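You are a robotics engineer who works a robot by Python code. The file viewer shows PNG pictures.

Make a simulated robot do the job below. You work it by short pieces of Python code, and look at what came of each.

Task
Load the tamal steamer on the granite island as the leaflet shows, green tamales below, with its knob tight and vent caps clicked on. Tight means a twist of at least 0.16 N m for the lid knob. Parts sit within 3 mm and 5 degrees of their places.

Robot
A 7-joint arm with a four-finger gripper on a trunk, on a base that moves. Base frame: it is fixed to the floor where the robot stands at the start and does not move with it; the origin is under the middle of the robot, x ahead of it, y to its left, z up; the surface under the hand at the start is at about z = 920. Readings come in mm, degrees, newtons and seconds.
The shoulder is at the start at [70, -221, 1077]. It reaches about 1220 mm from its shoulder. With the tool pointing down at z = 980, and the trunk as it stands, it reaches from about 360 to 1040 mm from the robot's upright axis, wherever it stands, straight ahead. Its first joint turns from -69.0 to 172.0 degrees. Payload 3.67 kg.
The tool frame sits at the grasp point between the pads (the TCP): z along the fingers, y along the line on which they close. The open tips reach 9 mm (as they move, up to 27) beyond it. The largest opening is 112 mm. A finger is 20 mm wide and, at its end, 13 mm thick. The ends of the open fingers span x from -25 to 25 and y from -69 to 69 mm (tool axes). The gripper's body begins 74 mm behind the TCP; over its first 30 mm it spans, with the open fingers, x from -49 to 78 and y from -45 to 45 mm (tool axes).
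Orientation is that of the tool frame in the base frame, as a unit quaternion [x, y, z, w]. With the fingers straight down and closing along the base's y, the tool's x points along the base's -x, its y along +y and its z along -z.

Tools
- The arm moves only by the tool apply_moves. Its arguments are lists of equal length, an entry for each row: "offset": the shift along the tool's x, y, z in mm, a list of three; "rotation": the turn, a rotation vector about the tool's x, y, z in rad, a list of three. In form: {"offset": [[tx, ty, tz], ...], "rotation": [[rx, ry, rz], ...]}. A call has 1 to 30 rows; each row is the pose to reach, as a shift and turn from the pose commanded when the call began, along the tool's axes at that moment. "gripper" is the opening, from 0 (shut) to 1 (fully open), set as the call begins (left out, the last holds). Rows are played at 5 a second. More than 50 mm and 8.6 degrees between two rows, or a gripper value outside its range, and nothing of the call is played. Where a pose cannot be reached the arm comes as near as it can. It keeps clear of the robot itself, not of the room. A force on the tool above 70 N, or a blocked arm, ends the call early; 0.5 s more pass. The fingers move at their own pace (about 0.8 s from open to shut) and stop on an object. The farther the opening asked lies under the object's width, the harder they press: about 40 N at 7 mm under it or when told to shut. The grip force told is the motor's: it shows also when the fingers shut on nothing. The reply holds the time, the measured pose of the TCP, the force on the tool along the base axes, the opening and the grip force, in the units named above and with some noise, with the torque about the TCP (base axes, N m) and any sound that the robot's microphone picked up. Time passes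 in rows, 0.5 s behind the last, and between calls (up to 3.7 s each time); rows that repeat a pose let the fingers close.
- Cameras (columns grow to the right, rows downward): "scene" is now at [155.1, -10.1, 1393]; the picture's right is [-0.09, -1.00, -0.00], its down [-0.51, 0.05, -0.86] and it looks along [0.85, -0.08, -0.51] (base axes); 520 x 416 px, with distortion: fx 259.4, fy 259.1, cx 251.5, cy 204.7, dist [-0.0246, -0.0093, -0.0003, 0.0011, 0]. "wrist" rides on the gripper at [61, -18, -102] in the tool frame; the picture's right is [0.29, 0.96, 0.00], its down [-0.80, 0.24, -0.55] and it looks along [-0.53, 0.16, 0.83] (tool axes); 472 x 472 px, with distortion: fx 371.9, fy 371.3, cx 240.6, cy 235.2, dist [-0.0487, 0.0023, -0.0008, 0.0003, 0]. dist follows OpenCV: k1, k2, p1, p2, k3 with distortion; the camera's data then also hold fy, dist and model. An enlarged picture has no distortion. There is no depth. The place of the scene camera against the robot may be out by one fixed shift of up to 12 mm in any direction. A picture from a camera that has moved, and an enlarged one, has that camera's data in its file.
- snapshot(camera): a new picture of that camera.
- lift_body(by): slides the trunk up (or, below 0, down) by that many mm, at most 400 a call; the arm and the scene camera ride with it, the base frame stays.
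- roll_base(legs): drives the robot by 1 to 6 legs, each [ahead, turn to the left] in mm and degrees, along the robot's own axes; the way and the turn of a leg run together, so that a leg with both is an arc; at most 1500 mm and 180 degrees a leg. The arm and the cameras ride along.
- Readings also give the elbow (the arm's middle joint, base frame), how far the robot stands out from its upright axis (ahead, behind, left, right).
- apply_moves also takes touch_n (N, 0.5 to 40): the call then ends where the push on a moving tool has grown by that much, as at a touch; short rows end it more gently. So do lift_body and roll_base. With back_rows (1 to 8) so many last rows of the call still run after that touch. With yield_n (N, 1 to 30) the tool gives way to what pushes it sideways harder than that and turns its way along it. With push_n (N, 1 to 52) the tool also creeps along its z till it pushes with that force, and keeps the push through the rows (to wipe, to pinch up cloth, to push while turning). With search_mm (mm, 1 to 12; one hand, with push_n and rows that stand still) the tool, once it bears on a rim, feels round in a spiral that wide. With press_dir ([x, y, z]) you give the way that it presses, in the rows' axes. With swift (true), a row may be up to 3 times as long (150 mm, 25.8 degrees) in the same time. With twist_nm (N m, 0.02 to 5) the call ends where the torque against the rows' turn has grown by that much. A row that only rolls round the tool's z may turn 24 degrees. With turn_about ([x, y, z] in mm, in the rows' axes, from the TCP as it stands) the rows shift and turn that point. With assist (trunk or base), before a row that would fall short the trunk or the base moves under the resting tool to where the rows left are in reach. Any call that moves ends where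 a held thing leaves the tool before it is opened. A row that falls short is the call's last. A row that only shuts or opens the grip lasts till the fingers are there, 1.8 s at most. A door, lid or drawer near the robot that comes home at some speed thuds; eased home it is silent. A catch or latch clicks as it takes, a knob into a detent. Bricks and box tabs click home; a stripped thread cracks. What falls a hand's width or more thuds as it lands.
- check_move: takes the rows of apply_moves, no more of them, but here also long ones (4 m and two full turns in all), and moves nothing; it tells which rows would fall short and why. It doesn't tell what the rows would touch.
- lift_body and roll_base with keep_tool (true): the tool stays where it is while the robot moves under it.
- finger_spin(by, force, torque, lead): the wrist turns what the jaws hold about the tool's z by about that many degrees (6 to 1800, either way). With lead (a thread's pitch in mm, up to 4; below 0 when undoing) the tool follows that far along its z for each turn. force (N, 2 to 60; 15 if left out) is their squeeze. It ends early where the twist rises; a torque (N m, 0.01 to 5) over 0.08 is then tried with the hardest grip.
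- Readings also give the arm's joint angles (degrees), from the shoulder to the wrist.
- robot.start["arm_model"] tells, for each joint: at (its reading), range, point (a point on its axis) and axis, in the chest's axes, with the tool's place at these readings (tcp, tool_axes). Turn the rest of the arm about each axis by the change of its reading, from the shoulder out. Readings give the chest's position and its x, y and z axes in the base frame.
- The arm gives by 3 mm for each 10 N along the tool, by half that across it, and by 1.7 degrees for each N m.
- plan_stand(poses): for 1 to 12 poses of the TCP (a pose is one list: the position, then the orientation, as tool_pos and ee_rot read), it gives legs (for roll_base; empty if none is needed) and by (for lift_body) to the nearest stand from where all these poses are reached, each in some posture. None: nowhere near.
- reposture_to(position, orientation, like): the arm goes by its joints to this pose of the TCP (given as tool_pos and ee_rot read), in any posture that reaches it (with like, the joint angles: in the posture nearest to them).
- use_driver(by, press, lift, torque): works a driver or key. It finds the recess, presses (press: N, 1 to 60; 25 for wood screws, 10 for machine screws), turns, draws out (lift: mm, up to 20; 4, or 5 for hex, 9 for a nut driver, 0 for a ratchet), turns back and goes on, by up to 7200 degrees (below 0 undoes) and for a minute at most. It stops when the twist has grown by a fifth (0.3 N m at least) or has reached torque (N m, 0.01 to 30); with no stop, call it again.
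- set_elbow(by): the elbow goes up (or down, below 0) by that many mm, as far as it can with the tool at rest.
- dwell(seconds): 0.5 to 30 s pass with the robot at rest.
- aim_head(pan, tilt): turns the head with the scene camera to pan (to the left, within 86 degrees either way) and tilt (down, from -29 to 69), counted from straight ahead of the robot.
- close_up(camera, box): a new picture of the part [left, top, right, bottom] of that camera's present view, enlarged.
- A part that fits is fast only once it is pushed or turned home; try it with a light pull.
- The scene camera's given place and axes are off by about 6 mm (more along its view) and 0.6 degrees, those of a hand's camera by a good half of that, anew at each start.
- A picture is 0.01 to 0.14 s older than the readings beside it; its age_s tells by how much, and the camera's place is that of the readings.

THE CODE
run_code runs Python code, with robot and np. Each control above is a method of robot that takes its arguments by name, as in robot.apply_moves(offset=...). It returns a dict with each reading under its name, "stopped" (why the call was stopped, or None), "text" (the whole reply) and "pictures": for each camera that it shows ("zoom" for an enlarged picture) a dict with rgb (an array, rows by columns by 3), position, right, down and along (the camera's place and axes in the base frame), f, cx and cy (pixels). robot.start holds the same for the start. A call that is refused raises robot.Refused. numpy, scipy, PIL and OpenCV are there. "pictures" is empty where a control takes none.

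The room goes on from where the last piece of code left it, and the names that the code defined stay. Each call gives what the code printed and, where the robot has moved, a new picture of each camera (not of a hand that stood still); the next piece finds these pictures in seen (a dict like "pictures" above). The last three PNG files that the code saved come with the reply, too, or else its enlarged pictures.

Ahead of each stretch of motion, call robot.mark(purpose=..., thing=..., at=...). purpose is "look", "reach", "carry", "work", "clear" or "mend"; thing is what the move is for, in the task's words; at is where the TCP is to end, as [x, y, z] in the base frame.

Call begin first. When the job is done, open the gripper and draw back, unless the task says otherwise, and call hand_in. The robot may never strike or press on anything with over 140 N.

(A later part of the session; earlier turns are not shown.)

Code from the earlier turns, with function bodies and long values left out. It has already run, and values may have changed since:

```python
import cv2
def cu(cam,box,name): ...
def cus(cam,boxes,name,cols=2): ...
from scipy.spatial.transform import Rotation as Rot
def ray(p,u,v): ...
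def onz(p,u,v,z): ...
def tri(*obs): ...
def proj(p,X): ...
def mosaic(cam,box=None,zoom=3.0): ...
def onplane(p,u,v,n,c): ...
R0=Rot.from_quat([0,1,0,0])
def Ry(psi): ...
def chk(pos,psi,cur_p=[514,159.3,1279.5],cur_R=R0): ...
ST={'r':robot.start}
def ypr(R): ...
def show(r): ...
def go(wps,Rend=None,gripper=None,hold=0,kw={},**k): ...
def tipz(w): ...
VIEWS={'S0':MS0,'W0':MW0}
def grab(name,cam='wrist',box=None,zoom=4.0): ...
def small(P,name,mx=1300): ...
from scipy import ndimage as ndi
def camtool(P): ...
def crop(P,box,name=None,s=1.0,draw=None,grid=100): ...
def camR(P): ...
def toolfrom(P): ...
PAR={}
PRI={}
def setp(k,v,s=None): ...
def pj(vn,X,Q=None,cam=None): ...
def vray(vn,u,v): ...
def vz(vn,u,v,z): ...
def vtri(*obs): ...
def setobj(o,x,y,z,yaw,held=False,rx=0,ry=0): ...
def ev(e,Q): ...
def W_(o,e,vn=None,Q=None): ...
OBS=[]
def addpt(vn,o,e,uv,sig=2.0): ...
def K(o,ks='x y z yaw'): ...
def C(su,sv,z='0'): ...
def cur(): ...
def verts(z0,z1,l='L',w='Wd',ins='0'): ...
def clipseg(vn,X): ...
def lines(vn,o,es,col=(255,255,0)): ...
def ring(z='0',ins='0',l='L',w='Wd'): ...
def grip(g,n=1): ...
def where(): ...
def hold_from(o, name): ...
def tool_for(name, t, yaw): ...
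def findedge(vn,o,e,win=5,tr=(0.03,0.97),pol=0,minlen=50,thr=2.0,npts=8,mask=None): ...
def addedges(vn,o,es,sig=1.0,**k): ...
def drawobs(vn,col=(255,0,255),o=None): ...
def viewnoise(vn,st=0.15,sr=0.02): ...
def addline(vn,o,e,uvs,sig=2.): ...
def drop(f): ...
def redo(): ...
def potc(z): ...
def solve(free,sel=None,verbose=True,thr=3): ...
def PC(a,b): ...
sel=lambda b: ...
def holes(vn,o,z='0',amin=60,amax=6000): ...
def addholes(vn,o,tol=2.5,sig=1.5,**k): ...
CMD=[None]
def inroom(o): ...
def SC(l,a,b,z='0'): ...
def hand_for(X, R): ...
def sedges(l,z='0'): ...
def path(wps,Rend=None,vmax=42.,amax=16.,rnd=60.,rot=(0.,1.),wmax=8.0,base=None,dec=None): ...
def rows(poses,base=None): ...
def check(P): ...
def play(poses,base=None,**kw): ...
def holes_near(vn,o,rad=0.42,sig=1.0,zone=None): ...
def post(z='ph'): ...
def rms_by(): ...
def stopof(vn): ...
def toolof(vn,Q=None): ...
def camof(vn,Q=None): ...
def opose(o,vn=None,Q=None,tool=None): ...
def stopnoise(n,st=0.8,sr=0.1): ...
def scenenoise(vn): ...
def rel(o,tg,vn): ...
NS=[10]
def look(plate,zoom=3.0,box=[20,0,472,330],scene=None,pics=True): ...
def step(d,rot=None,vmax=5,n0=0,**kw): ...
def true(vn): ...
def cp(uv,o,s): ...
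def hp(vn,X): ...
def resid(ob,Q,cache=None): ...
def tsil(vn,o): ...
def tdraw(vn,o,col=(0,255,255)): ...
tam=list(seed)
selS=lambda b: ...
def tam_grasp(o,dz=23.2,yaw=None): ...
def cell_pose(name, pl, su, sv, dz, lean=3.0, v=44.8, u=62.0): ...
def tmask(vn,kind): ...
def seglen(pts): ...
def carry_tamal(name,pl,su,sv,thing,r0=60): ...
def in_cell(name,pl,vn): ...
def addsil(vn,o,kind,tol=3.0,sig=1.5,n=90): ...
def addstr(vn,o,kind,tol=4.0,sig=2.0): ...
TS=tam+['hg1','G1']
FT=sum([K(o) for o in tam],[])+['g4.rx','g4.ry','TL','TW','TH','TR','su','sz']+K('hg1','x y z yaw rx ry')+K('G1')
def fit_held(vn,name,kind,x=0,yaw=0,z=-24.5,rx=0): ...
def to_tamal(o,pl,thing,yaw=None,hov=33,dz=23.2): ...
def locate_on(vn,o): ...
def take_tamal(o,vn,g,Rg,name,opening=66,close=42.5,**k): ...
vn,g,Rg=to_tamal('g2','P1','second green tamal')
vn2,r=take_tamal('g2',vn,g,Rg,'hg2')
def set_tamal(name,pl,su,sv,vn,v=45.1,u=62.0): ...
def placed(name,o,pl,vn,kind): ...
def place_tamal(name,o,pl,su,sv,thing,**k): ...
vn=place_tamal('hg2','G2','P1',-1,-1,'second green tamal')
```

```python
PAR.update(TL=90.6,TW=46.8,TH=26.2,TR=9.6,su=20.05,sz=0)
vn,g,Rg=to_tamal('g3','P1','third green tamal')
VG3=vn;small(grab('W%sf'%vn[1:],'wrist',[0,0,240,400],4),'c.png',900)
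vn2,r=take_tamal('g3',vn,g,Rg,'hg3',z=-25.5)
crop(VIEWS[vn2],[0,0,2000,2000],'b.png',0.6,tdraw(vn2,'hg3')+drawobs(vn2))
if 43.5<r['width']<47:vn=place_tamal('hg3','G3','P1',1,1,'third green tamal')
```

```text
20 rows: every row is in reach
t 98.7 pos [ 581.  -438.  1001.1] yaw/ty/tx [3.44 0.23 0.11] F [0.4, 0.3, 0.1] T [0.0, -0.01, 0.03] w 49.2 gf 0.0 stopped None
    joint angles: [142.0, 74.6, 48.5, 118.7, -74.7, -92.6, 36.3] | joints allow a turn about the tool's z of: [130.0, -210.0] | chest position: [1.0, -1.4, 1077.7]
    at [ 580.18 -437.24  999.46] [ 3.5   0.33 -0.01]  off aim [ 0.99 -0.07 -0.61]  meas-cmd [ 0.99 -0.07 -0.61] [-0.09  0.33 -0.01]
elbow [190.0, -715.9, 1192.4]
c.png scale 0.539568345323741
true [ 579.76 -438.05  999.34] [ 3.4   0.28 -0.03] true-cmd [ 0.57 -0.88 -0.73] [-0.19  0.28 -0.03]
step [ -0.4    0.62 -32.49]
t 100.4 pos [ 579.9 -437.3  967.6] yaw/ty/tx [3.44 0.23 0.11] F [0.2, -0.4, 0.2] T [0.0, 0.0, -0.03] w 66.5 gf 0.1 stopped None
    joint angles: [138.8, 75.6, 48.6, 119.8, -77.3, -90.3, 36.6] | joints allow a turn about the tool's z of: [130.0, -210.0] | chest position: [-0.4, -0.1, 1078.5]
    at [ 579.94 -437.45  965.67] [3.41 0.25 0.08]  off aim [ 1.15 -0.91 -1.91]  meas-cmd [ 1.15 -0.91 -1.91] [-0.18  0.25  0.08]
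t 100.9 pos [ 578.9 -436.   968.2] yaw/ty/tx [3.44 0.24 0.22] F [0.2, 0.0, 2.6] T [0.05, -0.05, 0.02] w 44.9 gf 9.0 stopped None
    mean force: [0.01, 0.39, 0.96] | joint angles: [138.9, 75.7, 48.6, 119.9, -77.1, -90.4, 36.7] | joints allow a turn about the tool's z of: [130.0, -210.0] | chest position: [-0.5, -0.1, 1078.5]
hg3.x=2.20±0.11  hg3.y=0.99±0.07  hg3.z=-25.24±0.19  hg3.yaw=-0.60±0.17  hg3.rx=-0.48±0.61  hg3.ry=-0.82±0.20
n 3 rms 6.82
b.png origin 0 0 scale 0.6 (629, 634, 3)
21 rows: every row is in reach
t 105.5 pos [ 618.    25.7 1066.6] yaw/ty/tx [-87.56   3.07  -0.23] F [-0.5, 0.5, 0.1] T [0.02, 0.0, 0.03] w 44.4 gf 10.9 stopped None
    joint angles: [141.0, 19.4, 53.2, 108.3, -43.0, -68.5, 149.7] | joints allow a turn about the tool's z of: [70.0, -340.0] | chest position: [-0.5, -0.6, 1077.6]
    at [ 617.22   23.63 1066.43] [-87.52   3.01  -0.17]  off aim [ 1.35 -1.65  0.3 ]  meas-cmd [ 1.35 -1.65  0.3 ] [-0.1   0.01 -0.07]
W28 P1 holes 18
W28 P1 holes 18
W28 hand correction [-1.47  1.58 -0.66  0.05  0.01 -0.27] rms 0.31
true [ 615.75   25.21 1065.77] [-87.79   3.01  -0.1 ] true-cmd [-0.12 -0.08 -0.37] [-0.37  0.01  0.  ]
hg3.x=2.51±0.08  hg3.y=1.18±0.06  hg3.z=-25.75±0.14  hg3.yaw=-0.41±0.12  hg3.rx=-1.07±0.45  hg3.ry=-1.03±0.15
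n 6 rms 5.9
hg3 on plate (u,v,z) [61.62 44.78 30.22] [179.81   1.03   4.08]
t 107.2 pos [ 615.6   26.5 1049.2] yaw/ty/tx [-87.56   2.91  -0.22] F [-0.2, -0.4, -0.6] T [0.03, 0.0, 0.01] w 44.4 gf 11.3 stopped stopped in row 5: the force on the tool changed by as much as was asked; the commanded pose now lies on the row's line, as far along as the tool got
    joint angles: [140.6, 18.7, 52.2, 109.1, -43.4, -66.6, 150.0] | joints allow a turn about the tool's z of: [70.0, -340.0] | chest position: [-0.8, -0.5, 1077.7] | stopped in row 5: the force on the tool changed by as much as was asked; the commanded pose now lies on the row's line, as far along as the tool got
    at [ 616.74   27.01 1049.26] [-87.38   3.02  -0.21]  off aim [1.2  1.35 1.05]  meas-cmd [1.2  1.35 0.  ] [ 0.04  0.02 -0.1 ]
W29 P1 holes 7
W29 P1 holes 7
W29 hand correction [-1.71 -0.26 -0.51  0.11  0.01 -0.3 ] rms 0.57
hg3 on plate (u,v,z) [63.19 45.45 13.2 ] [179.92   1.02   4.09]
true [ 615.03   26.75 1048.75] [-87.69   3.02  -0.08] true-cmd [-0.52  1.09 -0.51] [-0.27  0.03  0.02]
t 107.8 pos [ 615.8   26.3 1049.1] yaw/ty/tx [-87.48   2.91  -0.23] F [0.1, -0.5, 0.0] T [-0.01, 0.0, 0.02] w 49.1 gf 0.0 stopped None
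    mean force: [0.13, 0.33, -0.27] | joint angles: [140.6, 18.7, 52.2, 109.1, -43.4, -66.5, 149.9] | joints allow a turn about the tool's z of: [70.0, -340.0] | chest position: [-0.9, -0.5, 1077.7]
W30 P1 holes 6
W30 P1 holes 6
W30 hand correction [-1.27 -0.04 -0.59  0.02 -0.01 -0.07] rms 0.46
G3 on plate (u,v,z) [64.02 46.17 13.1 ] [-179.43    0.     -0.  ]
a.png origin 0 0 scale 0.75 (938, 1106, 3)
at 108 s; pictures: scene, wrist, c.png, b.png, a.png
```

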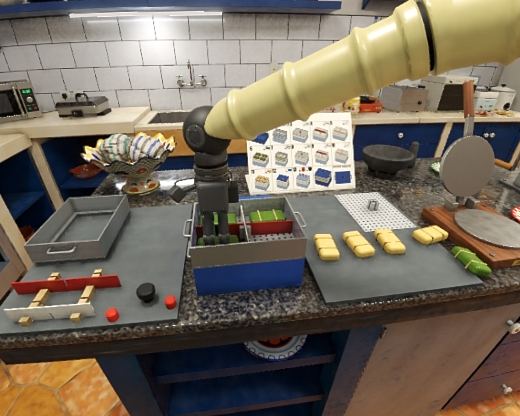

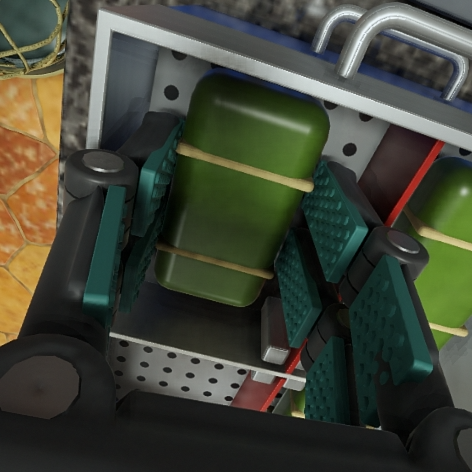

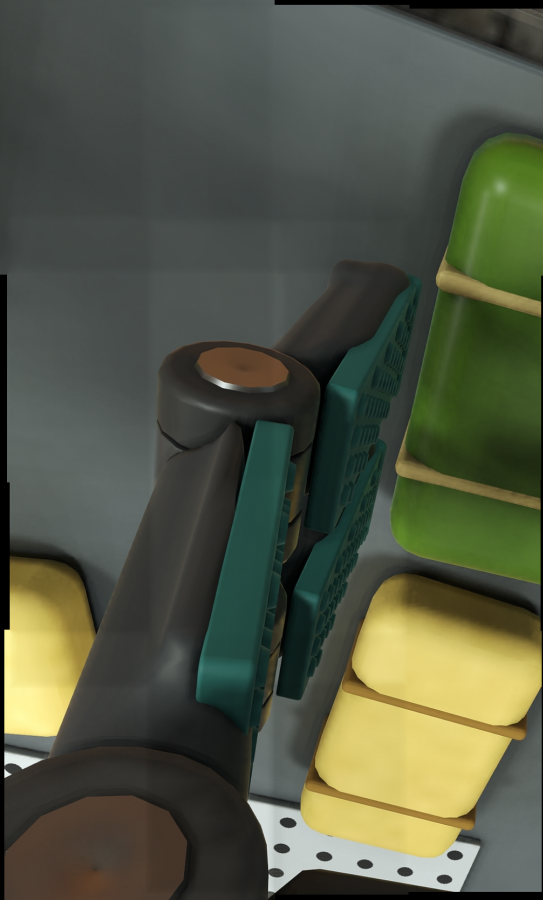

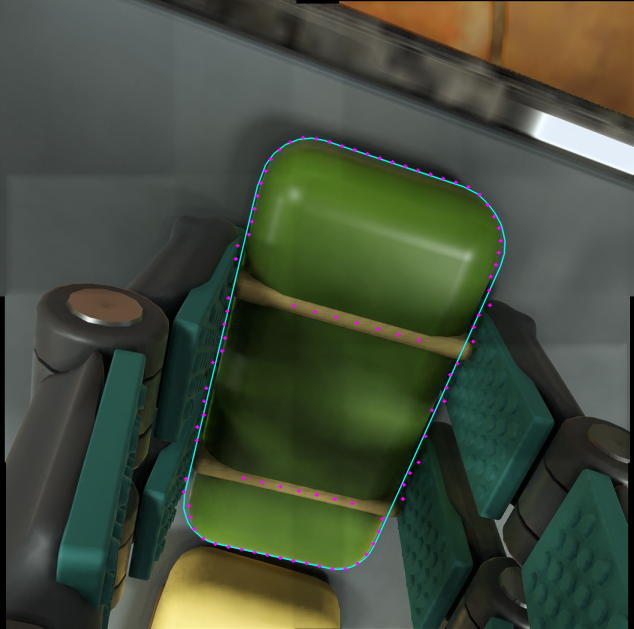

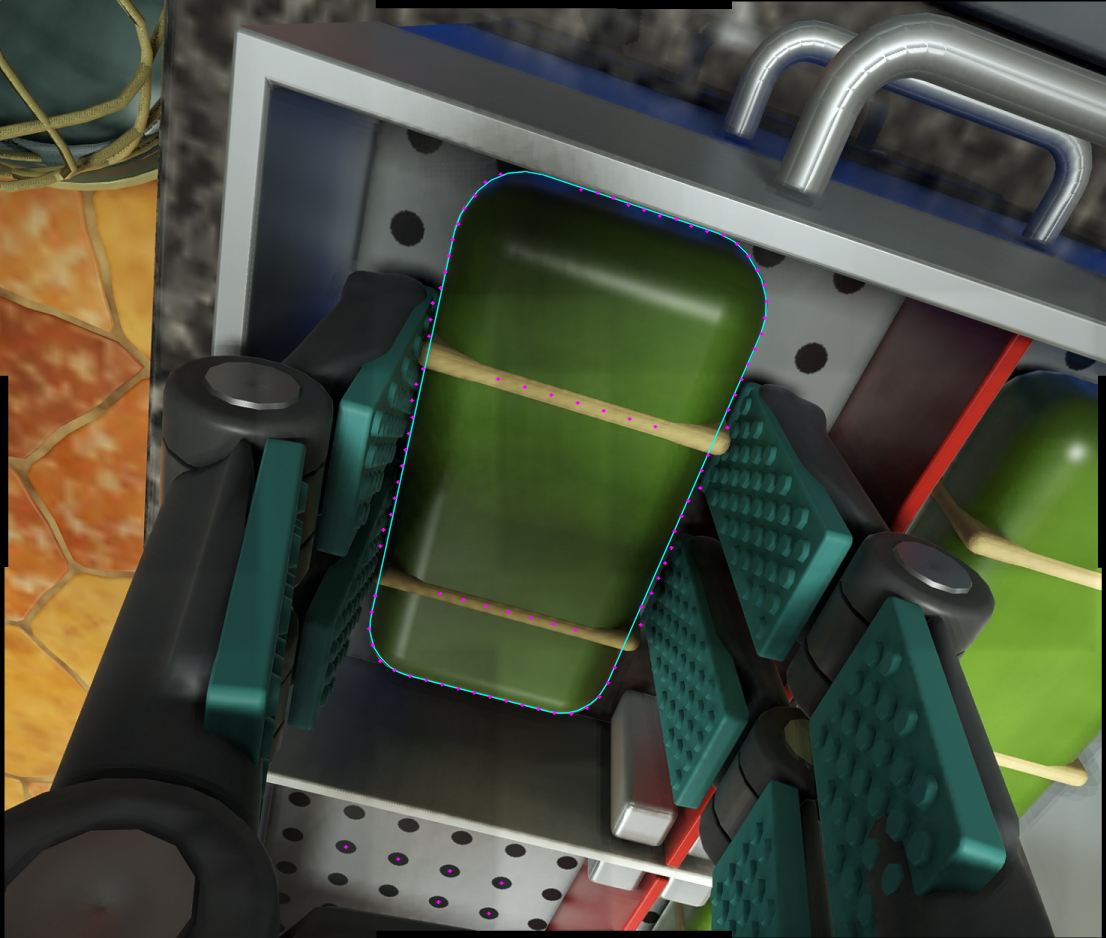

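```python
TIER={'P1':'TA','P2':'TB'}
def gmask(vn):
    # rough mask of the hand's own parts in a hand picture: dark grey or teal
    P=VIEWS[vn]
    if 'gm' not in P:
        h=cv2.cvtColor(cv2.GaussianBlur(P['rgb'],(0,0),2),cv2.COLOR_RGB2HSV).astype(int)
        P['gm']=cv2.dilate((((h[...,0]>70)&(h[...,0]<95)&(h[...,1]>90))).astype(np.uint8),np.ones((9,9),np.uint8))>0
    return P['gm']
def relook(vn,pl,edges=True):
    ks=[f'{stopof(vn)}.d{i}' for i in range(6)];T=TIER[pl]
    for k in ks[:3]:PRI[k]=(0,1.3)
    sel=lambda b:b['vn']==vn and b['o'] in(pl,T)
    for win in(10,5):
        holes_near(vn,pl)
        if edges:addedges(vn,T,ring()+ring('0','tw'),win=win,minlen=200,thr=4,mask=gmask(vn),npts=4,sig=1.5)
        solve(ks,sel,verbose=False)
    print(vn,'hand correction',np.array([PAR[k] for k in ks]),[(b['o'],np.sqrt(np.mean(resid(b,PAR)**2)).round(1)) for b in OBS if sel(b)])
for v_,o in(('W20','G1'),('W25','G2'),('W30','G3')):
    relook(v_,'P1')
    for tol in(3,1.5):addsil(v_,o,'g',tol,3);addstr(v_,o,'g',tol+1,2);PAR[o+'.z']=PAR['P1.z']+13.1;solve(K(o,'x y yaw'),lambda b:b['o']==o,verbose=False)
    in_cell(o,'P1',v_)
crop(VIEWS['W30'],[0,0,2000,2000],'a.png',0.85,tdraw('W30','G3')+drawobs('W30')+lines('W30','TA',ring()+ring('0','tw'))+lines('W30','P1',post()))
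grab('S30','scene',[170,170,330,300],6.0);scenenoise('S30')
crop(VIEWS['S30'],[80,130,860,480],'b.png',1.7,sum([tdraw('S30',o) for o in('G1','G2','G3')],[]))
```

```text
W20 P1 holes 19
W20 P1 holes 19
W20 hand correction [-1.61  0.55 -0.92 -0.15  0.2   0.03] [('P1', np.float64(1.0)), ('TA', np.float64(2.1)), ('TA', np.float64(0.6)), ('TA', np.float64(1.1)), ('TA', np.float64(0.5))]
G1 on plate (u,v,z) [ 61.16 -45.61  13.1 ] [179.83   0.    -0.  ]
W25 P1 holes 9
W25 P1 holes 9
W25 hand correction [-2.59 -0.1  -1.86 -0.19 -0.   -0.11] [('P1', np.float64(0.8)), ('TA', np.float64(2.1)), ('TA', np.float64(0.5)), ('TA', np.float64(1.1)), ('TA', np.float64(1.3))]
G2 on plate (u,v,z) [-61.28 -43.53  13.1 ] [-179.92    0.     -0.  ]
W30 P1 holes 6
W30 P1 holes 6
W30 hand correction [-1.11  0.84  0.01  0.02 -0.05 -0.21] [('P1', np.float64(0.5)), ('TA', np.float64(1.8)), ('TA', np.float64(0.4)), ('TA', np.float64(1.3)), ('TA', np.float64(1.2))]
G3 on plate (u,v,z) [64.6  45.94 13.1 ] [-179.53    0.     -0.  ]
a.png origin 0 0 scale 0.85 (1063, 1253, 3)
b.png origin 80 130 scale 1.7 (595, 1326, 3)
at 108 s; pictures: a.png, b.png
```

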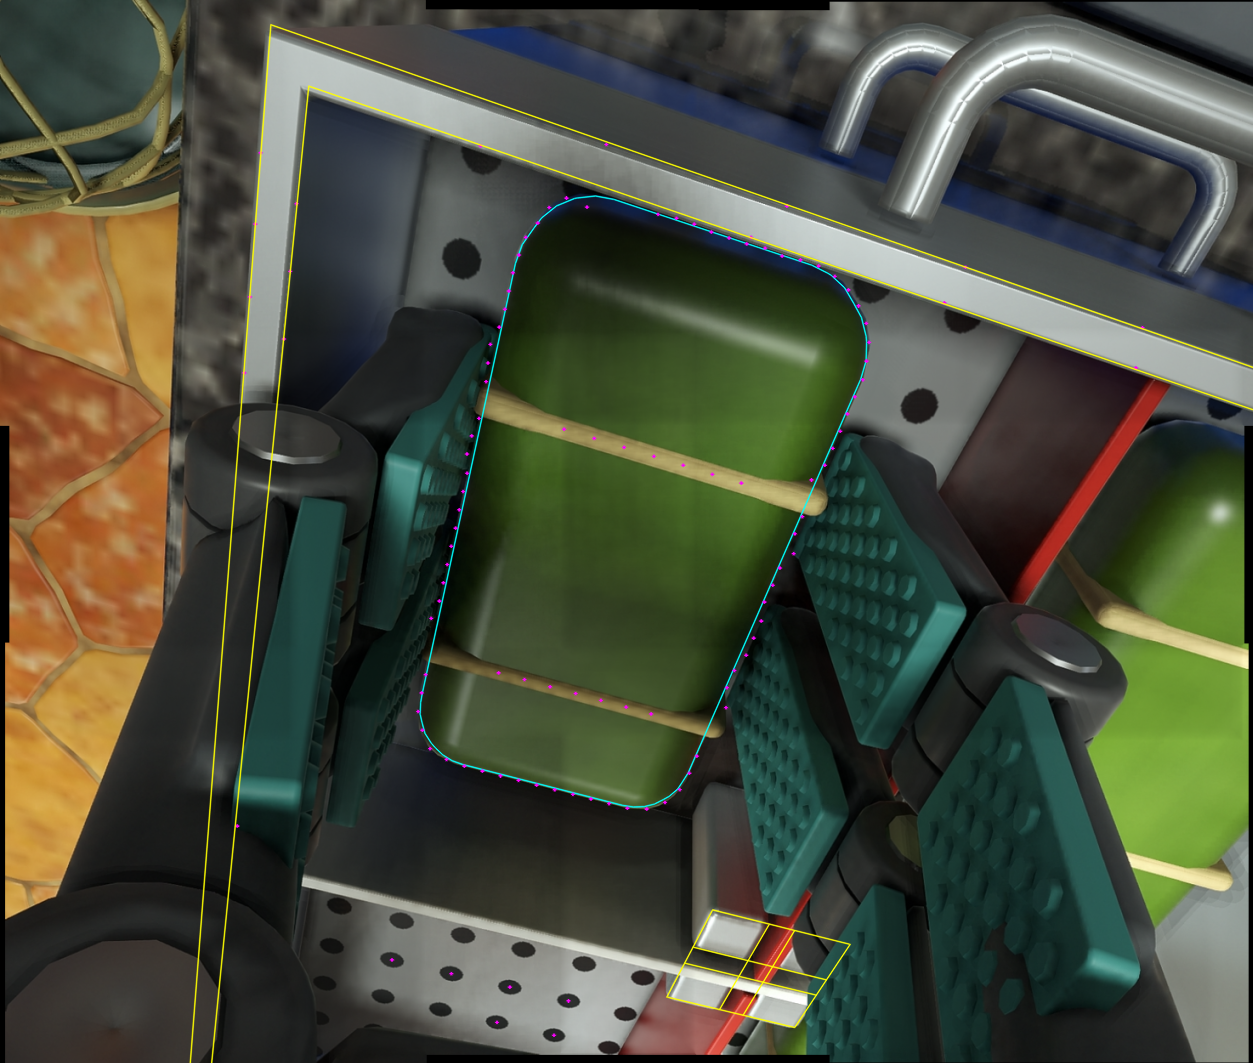

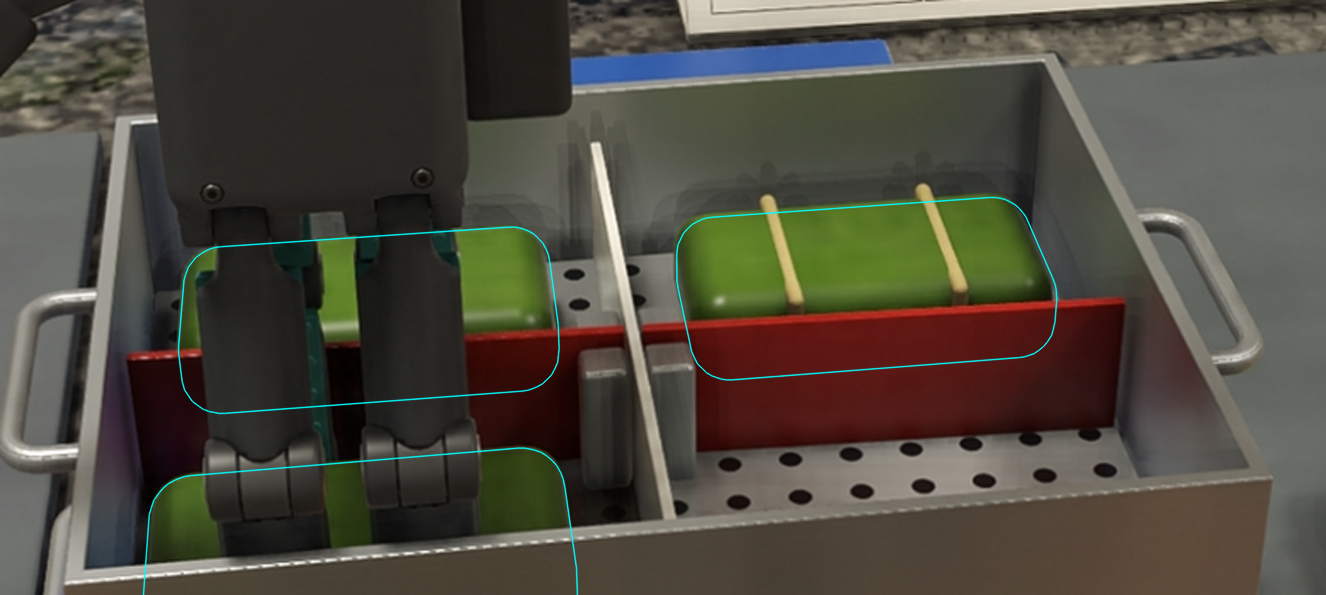

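```python
robot.mark(purpose='mend',thing='third green tamal',at=(CMD[0][0]+[0.4,-2.2,0]).tolist())
grip(42.5/112)
step([0.4,-2.2,0.2],vmax=1.2)
vn=look(None,zoom=3,box=[0,0,472,400]);relook(vn,'P1');fit_held(vn,'hg3','g',x=2,z=-25.5);q=in_cell('hg3','P1',vn)
```

```text
t 109.2 pos [ 616.    26.1 1049.2] yaw/ty/tx [-87.4    2.83  -0.15] F [0.2, 1.4, 2.5] T [-0.05, 0.03, -0.02] w 44.7 gf 11.3 stopped None
    mean force: [0.08, 0.31, 1.05] | joint angles: [140.6, 18.8, 52.1, 109.1, -43.3, -66.5, 149.9] | joints allow a turn about the tool's z of: [70.0, -340.0] | chest position: [-1.0, -0.4, 1077.8]
t 109.9 pos [ 616.3   23.4 1049.4] yaw/ty/tx [-87.41   2.92  -0.07] F [0.7, 1.9, 2.7] T [0.0, 0.0, 0.01] w 44.7 gf 10.7 stopped None
    joint angles: [140.7, 19.0, 52.0, 109.2, -43.4, -66.4, 149.8] | joints allow a turn about the tool's z of: [70.0, -340.0] | chest position: [-1.0, -0.5, 1077.7]
    at [ 616.7    23.79 1050.87] [-87.43   2.95  -0.1 ]  off aim [0.76 0.33 1.41]  meas-cmd [0.76 0.33 1.41] [-0.01 -0.04  0.  ]
W31 P1 holes 2
W31 P1 holes 2
W31 hand correction [ 0.89  0.03  1.97  0.    0.02 -0.01] [('TA', np.float64(2.6)), ('TA', np.float64(3.1))]
hg3.x=2.65±0.07  hg3.y=1.27±0.05  hg3.z=-26.38±0.12  hg3.yaw=-0.27±0.10  hg3.rx=-0.83±0.43  hg3.ry=-1.12±0.14
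n 9 rms 6.7
hg3 on plate (u,v,z) [60.03 42.89 16.66] [-179.7     1.12    3.79]
at 110 s; pictures: scene, wrist, 871_zoom.png, 872_zoom.png, 873_zoom.png
```

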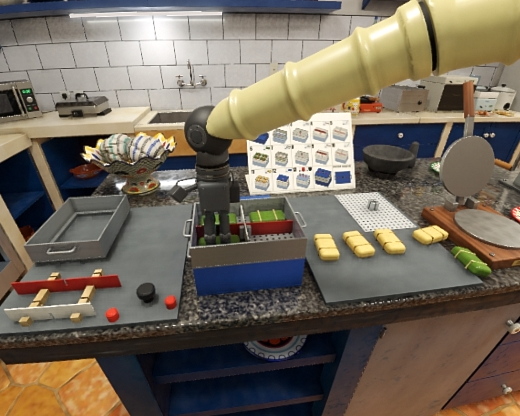

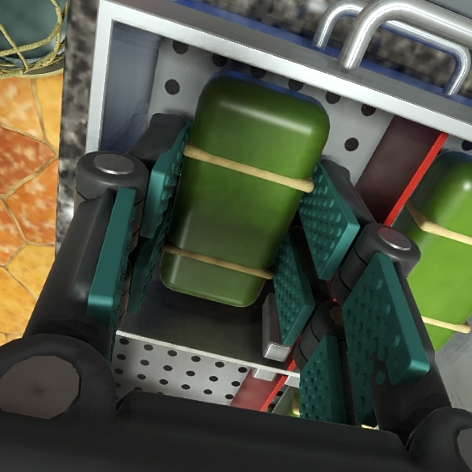

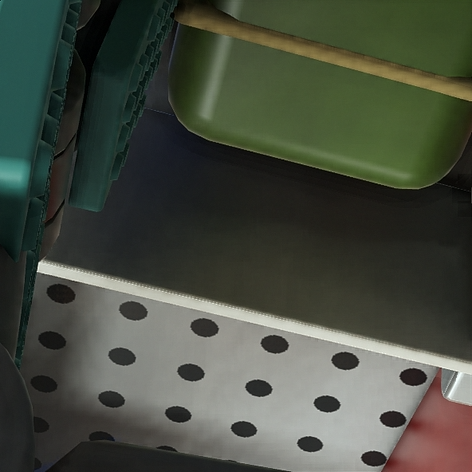

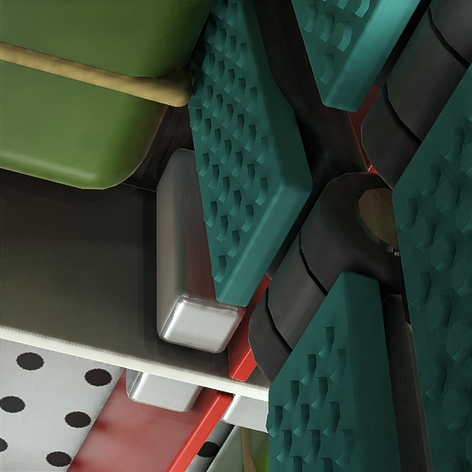

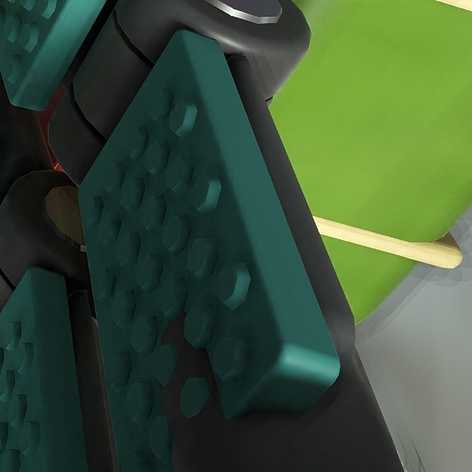

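```python
def holes_near(vn,o,sig=1.0,rng=4.0,verbose=False):
    P=VIEWS[vn];g=np.log(P['rgb'].astype(np.float32).mean(2)+8);H,Wi=g.shape;I=[];UV=[];OF=[];c0,Rc=camof(vn)
    s_=0.25;r0=4.25;kk=np.arange(-r0,r0+.01,s_);a,b=np.meshgrid(kk,kk);T=(1/(1+np.exp(-(np.hypot(a,b)-2.9)/0.15))).astype(np.float32)
    k2=np.arange(-r0-rng,r0+rng+.01,s_);a,b=np.meshgrid(k2,k2)
    for i in np.arange(-7.5,8):
        for j in np.arange(-5.5,6):
            c=np.array([i*PAR['PL']/16,j*PAR['PW']/12,0]);X=W_(o,np.array([c,c+[1,0,0],c+[0,1,0]]),vn)
            if (X[0]-c0)@Rc[:,2]<30:continue
            q=pj(vn,X,cam=(c0,Rc));A=np.stack([q[1]-q[0],q[2]-q[0]],1);u=q[0]
            if not(30<u[0]<Wi-30 and 30<u[1]<H-30):continue
            s=cv2.remap(g,(u[0]+A[0,0]*a+A[0,1]*b).astype(np.float32),(u[1]+A[1,0]*a+A[1,1]*b).astype(np.float32),cv2.INTER_LINEAR)
            m=cv2.matchTemplate(s,T,cv2.TM_CCOEFF_NORMED);y,x=np.unravel_index(m.argmax(),m.shape)
            if m[y,x]<0.9 or min(x,y)==0 or max(x,y)==len(m)-1:continue
            dx=0.5*(m[y,x-1]-m[y,x+1])/(m[y,x-1]-2*m[y,x]+m[y,x+1]);dy=0.5*(m[y-1,x]-m[y+1,x])/(m[y-1,x]-2*m[y,x]+m[y+1,x])
            of=np.array([x+dx,y+dy])*s_-rng;I.append((i,j));UV.append(u+A@of);OF.append(of)
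    drop(lambda b:b['vn']==vn and b['o']==o and b['kind']=='P');I=np.array(I)
    if verbose:print(vn,o,'holes',len(I))
    if len(I)>2:OBS.append(dict(vn=vn,o=o,kind='P',e='np.c_[np.array(%s)*PL/16,np.array(%s)*PW/12,np.zeros(%d)]'%(I[:,0].tolist(),I[:,1].tolist(),len(I)),uv=np.array(UV),sig=sig))
    return len(I)
def relook(vn,pl,edges=True):
    ks=[f'{stopof(vn)}.d{i}' for i in range(6)];T=TIER[pl];drop(lambda b:b['vn']==vn and b['o'] in(pl,T))
    for k in ks:PAR[k]=0.
    for k in ks[:3]:PRI[k]=(0,1.3)
    sel=lambda b:b['vn']==vn and b['o'] in(pl,T)
    for it in range(2):
        n=holes_near(vn,pl,rng=5 if it==0 else 3)
        if n>2:solve(ks,sel,verbose=False)
    if edges:
        addedges(vn,T,ring()+ring('0','tw'),win=7,minlen=250,thr=4,mask=gmask(vn),npts=4,sig=3);solve(ks,sel,verbose=False)
    print(vn,'holes',n,'hand correction',np.array([PAR[k] for k in ks]),[(b['o'],float(np.sqrt(np.mean(resid(b,PAR)**2)).round(1))) for b in OBS if sel(b)])
def look(plate,zoom=3.0,box=[20,0,472,330],scene=None):
    n=NS[0];NS[0]+=1;vn=f'W{n}';grab(vn,'wrist',box,zoom);ks=stopnoise(n)
    if scene:grab(f'S{n}','scene',scene,6.0);scenenoise(f'S{n}')
    if plate:relook(vn,plate)
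    return vn
for v_,o in(('W20','G1'),('W25','G2'),('W30','G3')):
    relook(v_,'P1');solve(K(o,'x y yaw'),lambda b:b['o']==o,verbose=False);in_cell(o,'P1',v_)
relook(vn,'P1');q=in_cell('hg3','P1',vn)
crop(VIEWS[vn],[0,0,2000,2000],'a.png',0.85,tdraw(vn,'hg3')+drawobs(vn)+lines(vn,'TA',ring()+ring('0','tw'))+lines(vn,'P1',post()))
```

```text
W20 holes 28 hand correction [-1.72  0.28 -0.92 -0.04  0.09  0.01] [('P1', 0.5), ('TA', 0.8), ('TA', 5.2), ('TA', 0.2)]
G1 on plate (u,v,z) [ 60.92 -45.55  13.1 ] [179.78   0.    -0.  ]
W25 holes 14 hand correction [-2.17 -0.17 -0.94  0.15  0.04 -0.31] [('P1', 0.7), ('TA', 5.0), ('TA', 3.4)]
G2 on plate (u,v,z) [-61.67 -44.08  13.1 ] [179.77   0.    -0.  ]
W30 holes 15 hand correction [-0.58 -0.09 -0.31  0.15 -0.08 -0.38] [('P1', 0.6), ('TA', 1.5)]
G3 on plate (u,v,z) [63.85 45.45 13.1 ] [-179.71    0.     -0.  ]
W31 holes 16 hand correction [-0.24  0.87 -1.87  0.15 -0.07 -0.34] [('P1', 0.5), ('TA', 1.4)]
hg3 on plate (u,v,z) [60.97 43.97 12.81] [179.98   0.95   3.7 ]
a.png origin 0 0 scale 0.85 (1063, 1253, 3)
at 110 s; pictures: a.png
```

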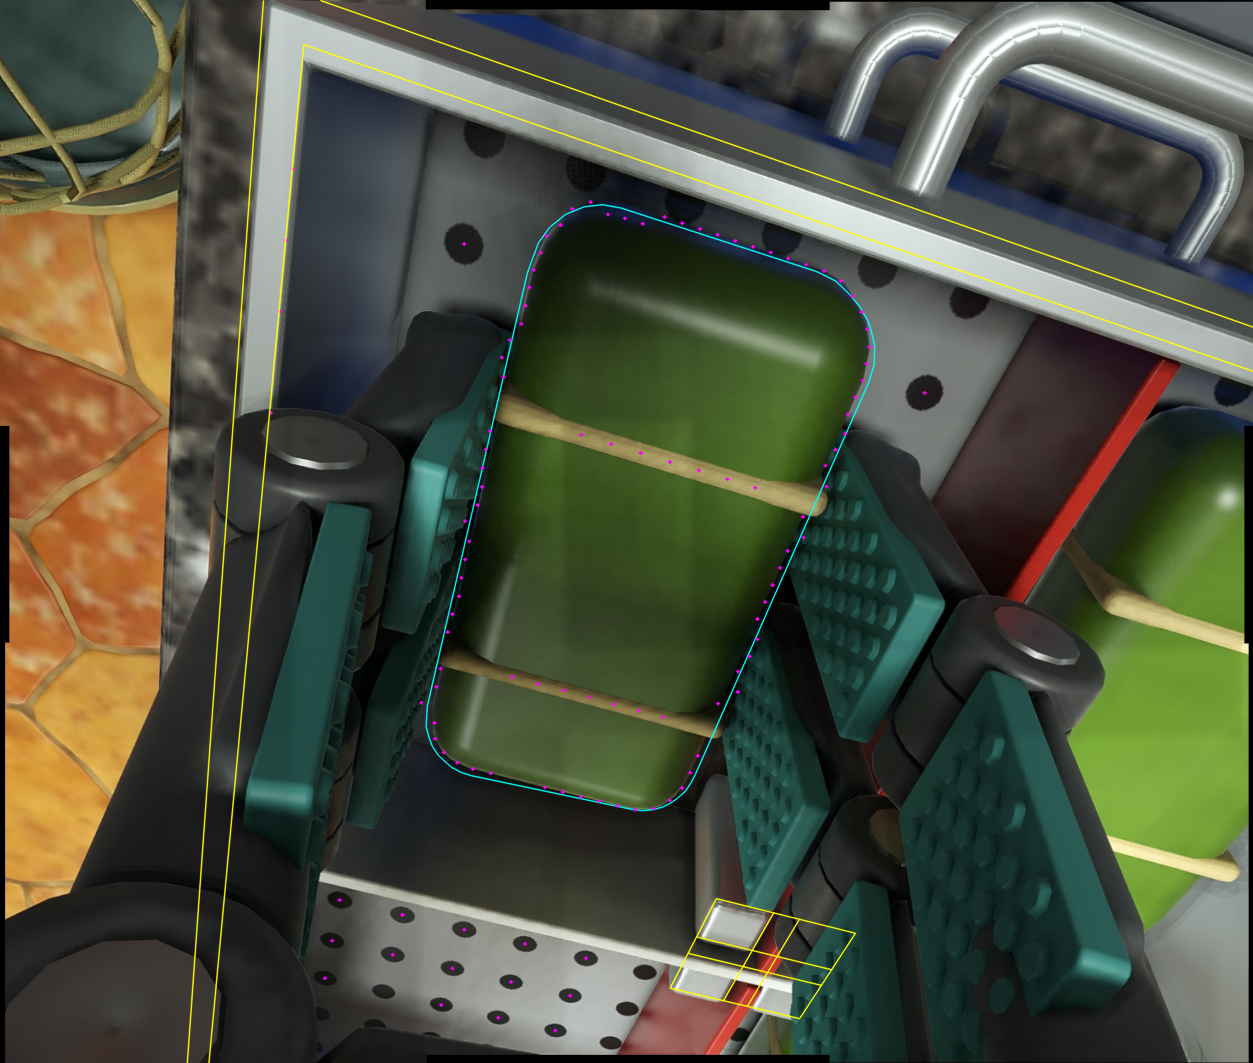

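```python
robot.mark(purpose='clear',thing='third green tamal',at=CMD[0][0].tolist());grip(49.5/112)
vn=look('P1',zoom=3,box=[0,0,472,400],scene=[170,170,330,300]);sn='S'+vn[1:]
def refit(vn,sn,objs=('pot','TA','P1'),pl='P1',T='TA'):
    ks=[f'{stopof(vn)}.d{i}' for i in range(6)]+[f'{sn}.d{i}' for i in range(6)]
    # the scene camera is pinned by things that never move
    addedges(sn,'pot',[ring('-Hp')[3]]+verts('0','-Hp')[::3],win=4,minlen=80)
    addedges(sn,T,ring()+ring('0','tw')+verts('0','-Ht')[::3],win=4,minlen=80);holes_near(sn,pl)
    for o in objs:
        for k in K(o):PRI[k]=(PAR[k],dict(x=1.5,y=1.5,z=0.15,w=0.3)[k[-1]]*(0.1 if o=='pot' else 1))
    for win in(22,7):
        addedges(vn,T,ring()+ring('0','tw'),win=win,minlen=250,thr=5,mask=gmask(vn),npts=4,sig=3) if win<10 else None
        solve(ks+sum([K(o) for o in objs],[]),lambda b:b['vn'] in(vn,sn) and b['o'] in objs,verbose=win<10,thr=99)
refit(vn,sn)
placed('hg3','G3','P1',vn,'g')
crop(VIEWS[vn],[0,0,2000,2000],'a.png',0.85,tdraw(vn,'G3')+drawobs(vn)+lines(vn,'TA',ring()+ring('0','tw'))+lines(vn,'P1',post()))
crop(VIEWS[sn],[60,130,860,780],'b.png',1.6,drawobs(sn))
```

```text
t 110.4 pos [ 618.1   23.9 1048.7] yaw/ty/tx [-87.41   2.92  -0.07] F [0.4, 0.5, -0.3] T [0.0, 0.01, 0.02] w 49.4 gf 0.1 stopped None
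    mean force: [0.17, 0.03, 0.9] | joint angles: [140.6, 19.0, 51.9, 109.3, -43.5, -66.3, 149.8] | joints allow a turn about the tool's z of: [70.0, -340.0] | chest position: [-0.9, -0.5, 1077.7]
W32 holes 15 hand correction [ 0.1  -0.31  0.63  0.13 -0.08 -0.35] [('P1', 0.6), ('TA', 1.4)]
pot.x=662.26±0.14  pot.y=-37.71±0.14  pot.z=1002.97±0.01  pot.yaw=91.97±0.03  TA.x=661.89±0.24  TA.y=-36.76±0.19  TA.z=1058.45±0.12  TA.yaw=92.37±0.07  P1.x=661.50±0.26  P1.y=-36.05±0.20  P1.z=1009.78±0.13  P1.yaw=92.33±0.08
n 19 rms 1.42
G3 on plate (u,v,z) [62.1 44.  13.1] [-179.95    0.     -0.  ]
a.png origin 0 0 scale 0.85 (1063, 1253, 3)
b.png origin 60 130 scale 1.6 (1040, 1280, 3)
at 110 s; pictures: scene, wrist, a.png, b.png
```

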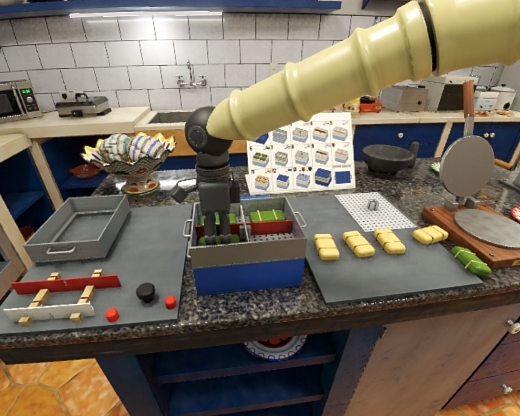

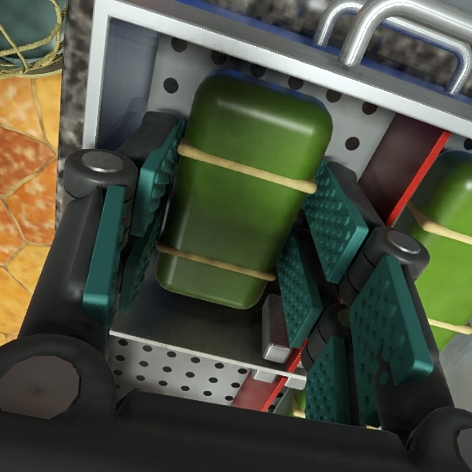

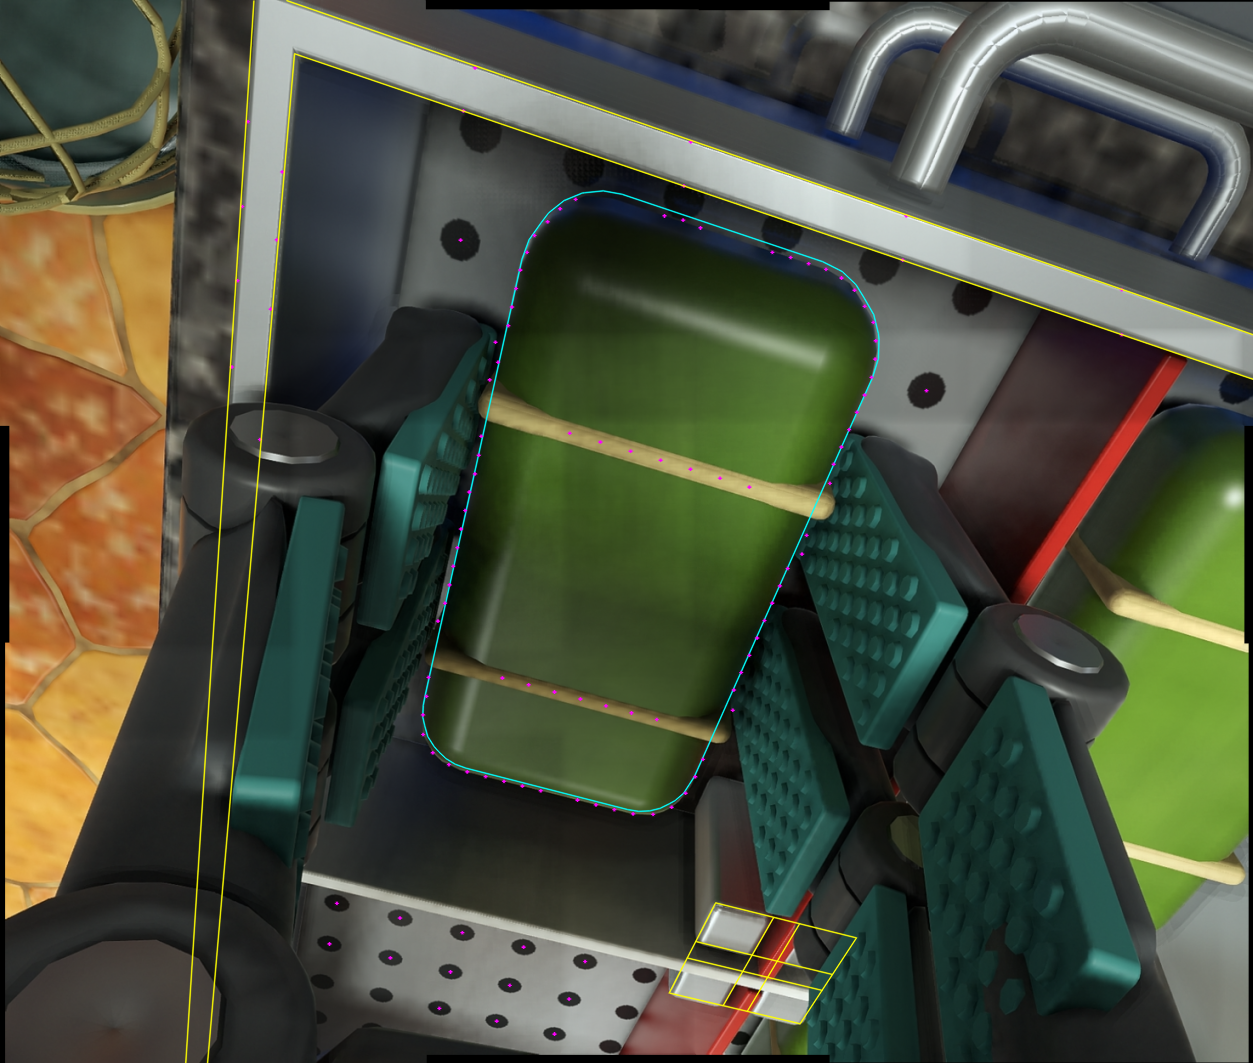

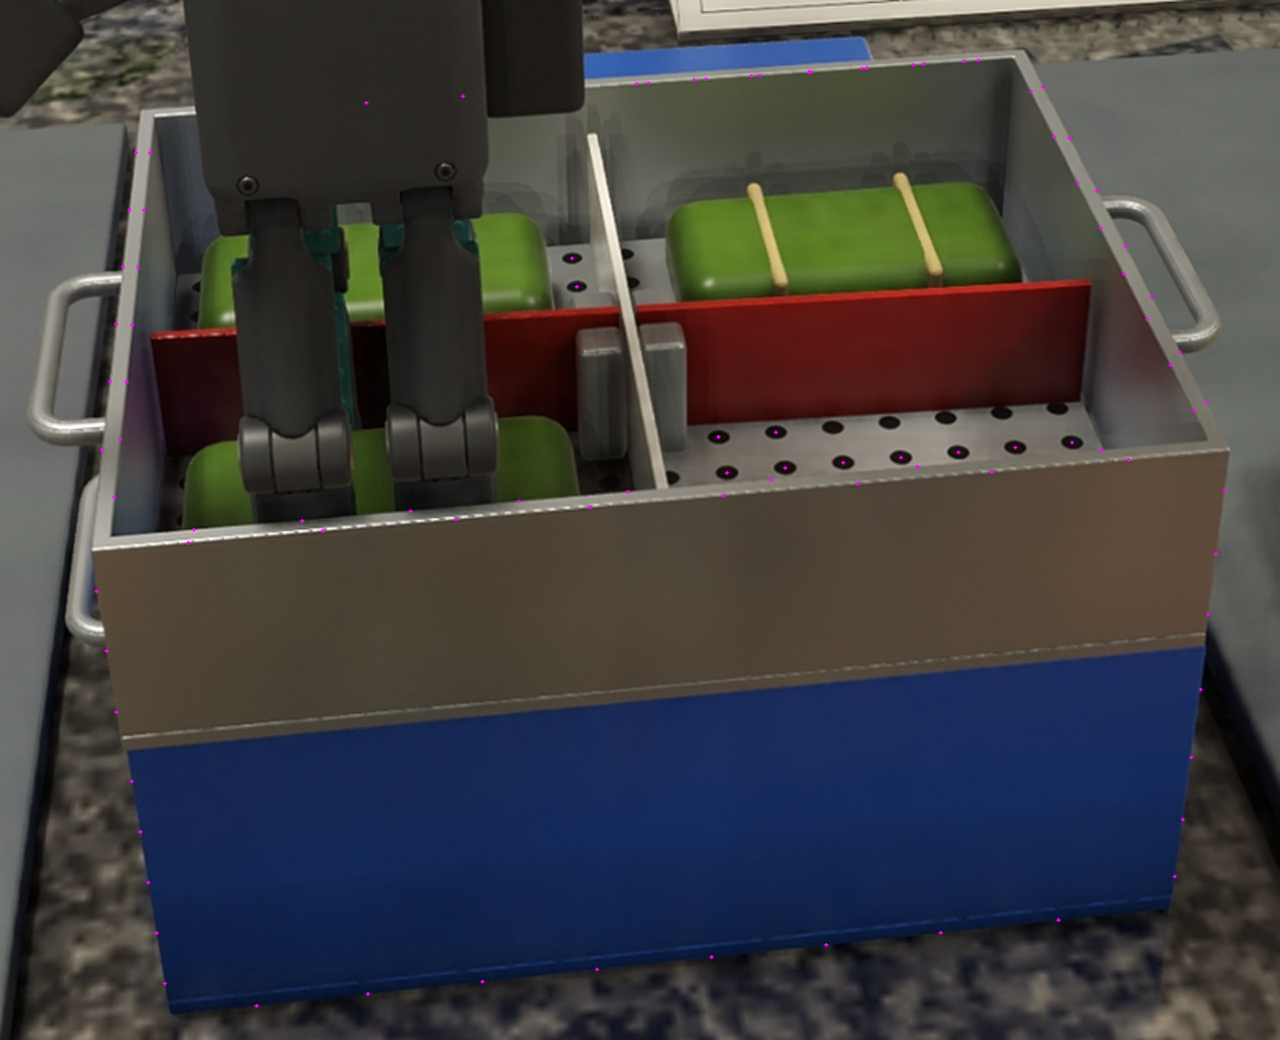

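```python
def tam_grasp(o,dz=23.2,yaw=None):
    t,R=opose(o);M=Rot.from_matrix(R)
    if yaw is not None:M=M*Rot.from_euler('z',yaw,degrees=True)
    Rg=M*R0;return hand_for(t+R@[0,0,dz],Rg),Rg
def to_tamal(o,pl,thing,yaw=None,hov=33,dz=23.2):
    p0,Rc=CMD[0];g,Rg=tam_grasp(o,dz,yaw);zt=PAR[pl+'.z']+120;up=Rc.apply([0,0,-1]);a=p0+up*(zt-p0[2])/up[2];h=g+Rg.apply([0,0,-hov])
    pts=[p0,a,np.array([h[0],h[1],zt-10]),h];S=seglen(pts)
    P=path(pts[1:],Rg,vmax=44,amax=12,rnd=[35,60],rot=(58/S[-1],0.93),wmax=8.5,dec=10)
    if not check(P+[(g,Rg)]):return None
    robot.mark(purpose='reach',thing=thing,at=g.tolist());play(P);print('elbow',ST['r']['elbow'])
    vn=look(None,zoom=3,box=[0,0,472,400]);return vn,g,Rg
print(tam_grasp('g4')[0],ypr(tam_grasp('g4')[1]))
vn,g,Rg=to_tamal('g4','P1','fourth green tamal',hov=40)
PE=lambda vn:[(a,b,(255,255,0)) for a,b in [pj(vn,[[576.3,-653.8,z],[834,-638.9,z]]) for z in(918.3,947)]]
crop(VIEWS[vn],[0,0,2000,2000],'a.png',0.85,tdraw(vn,'g4')+PE(vn))
```

```text
[ 590.67 -606.29  963.12] [-6.09  0.75 16.44]
24 rows: every row is in reach
t 116.1 pos [ 590.3 -617.8 1001.1] yaw/ty/tx [-6.36  0.71 16.28] F [0.3, 0.0, 0.1] T [0.0, -0.01, 0.01] w 49.4 gf 0.1 stopped None
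    joint angles: [147.8, 85.6, 44.4, 98.6, -68.3, -98.4, 20.9] | joints allow a turn about the tool's z of: [150.0, -190.0] | chest position: [0.1, -2.9, 1077.5]
    at [ 590.92 -615.73 1000.29] [-6.29  0.61 16.19]  off aim [-0.28  1.88 -1.19]  meas-cmd [-0.28  1.88 -1.19] [-0.2  -0.14 -0.25]
elbow [124.0, -739.8, 1114.7]
a.png origin 0 0 scale 0.85 (1063, 1253, 3)
at 116 s; pictures: scene, wrist, a.png
```

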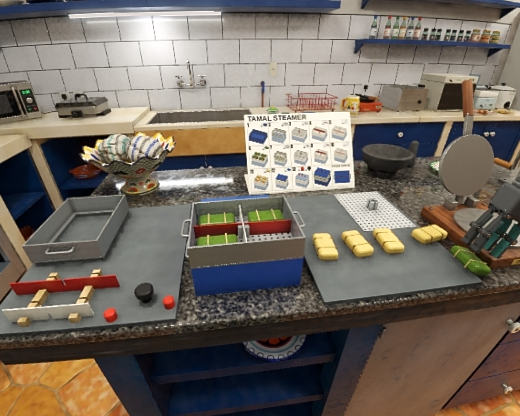

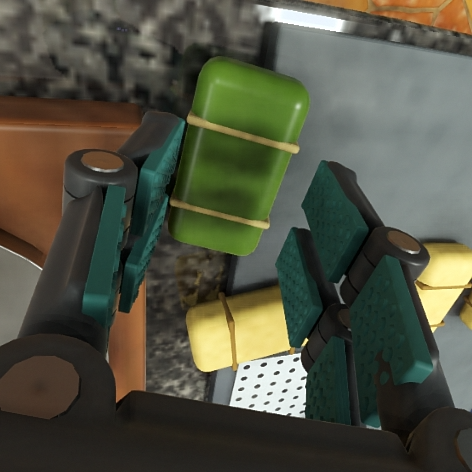

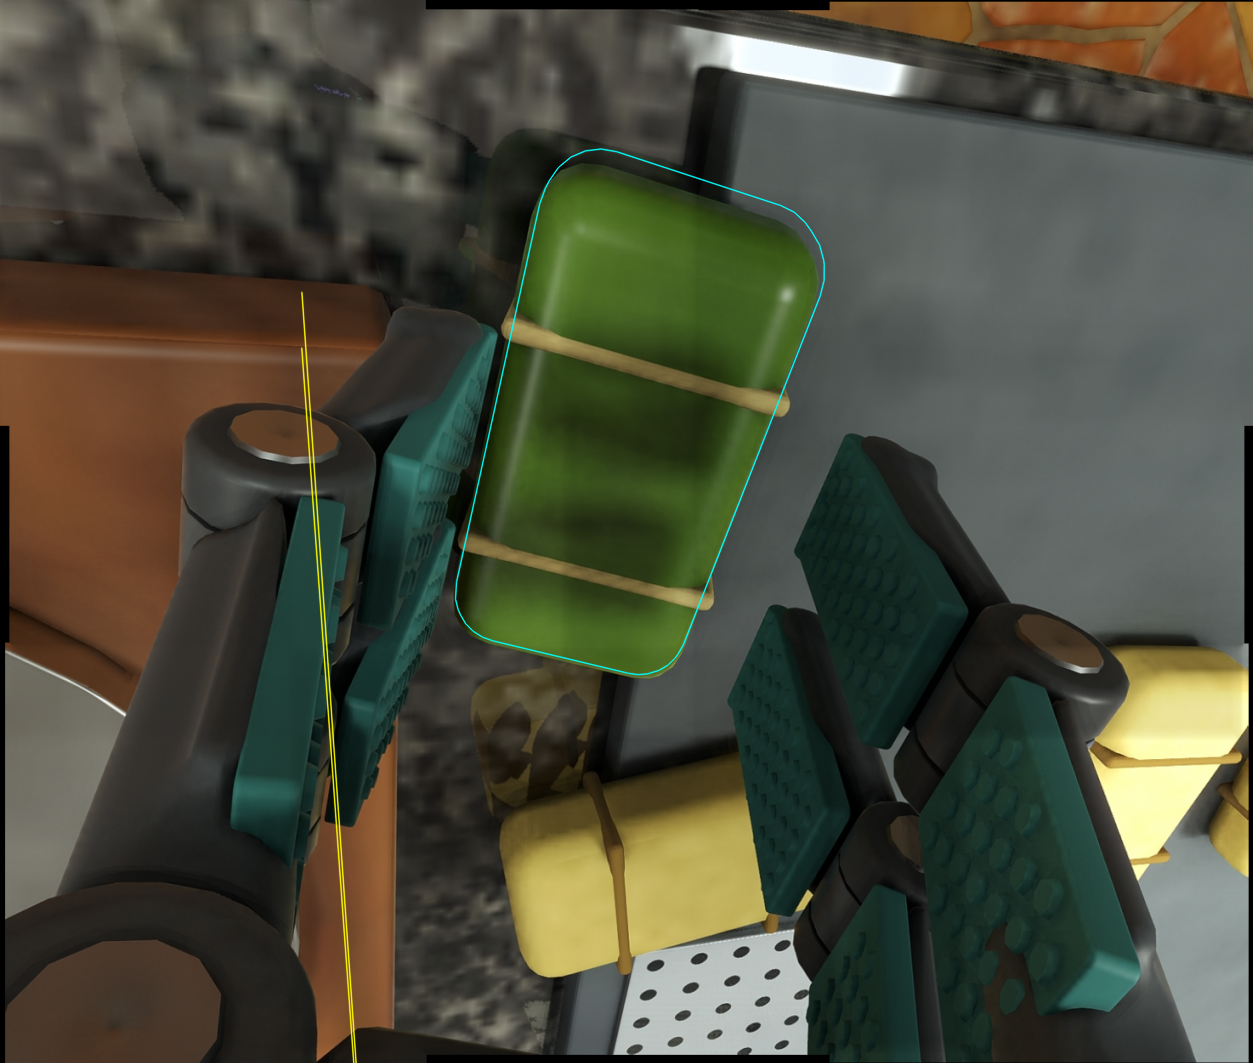

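```python
print(vn);grab('S'+vn[1:],'scene',[400,200,500,290],6.0);sn='S'+vn[1:];scenenoise(sn)
ks=[f'{stopof(vn)}.d{i}' for i in range(6)]
for k in ks[:3]:PRI[k]=(0,1.2)
PRI.pop('g4.z')
for tol in(4,2,1.5):
    for o in('g4','y4'):addsil(vn,o,o[0],tol,3);addstr(vn,o,o[0],tol+1,2)
    holes_near(vn,'p2',rng=4)
    solve(ks+K('g4','x y z yaw rx ry'),lambda b:b['vn'] in(vn,'S16') and b['o'] in('g4','y4','p2'),verbose=tol<2,thr=99)
true(vn)
crop(VIEWS[vn],[0,250,700,1250],'a.png',1.3,drawobs(vn));crop(VIEWS['S16'],[720,80,1283,620],'b.png',2.4)
```

```text
W33
g4.x=592.12±0.22  g4.y=-600.34±0.20  g4.z=940.07±0.18  g4.yaw=-5.69±0.20  g4.rx=16.37±0.51  g4.ry=0.71±0.18
n 12 rms 2.59
true [ 590.07 -617.03 1000.36] [-6.49  0.42 16.15] true-cmd [-1.13  0.58 -1.13] [-0.4  -0.33 -0.29]
a.png origin 0 250 scale 1.3 (1300, 910, 3)
b.png origin 720 80 scale 2.4 (1296, 1351, 3)
at 116 s; pictures: a.png, b.png
```

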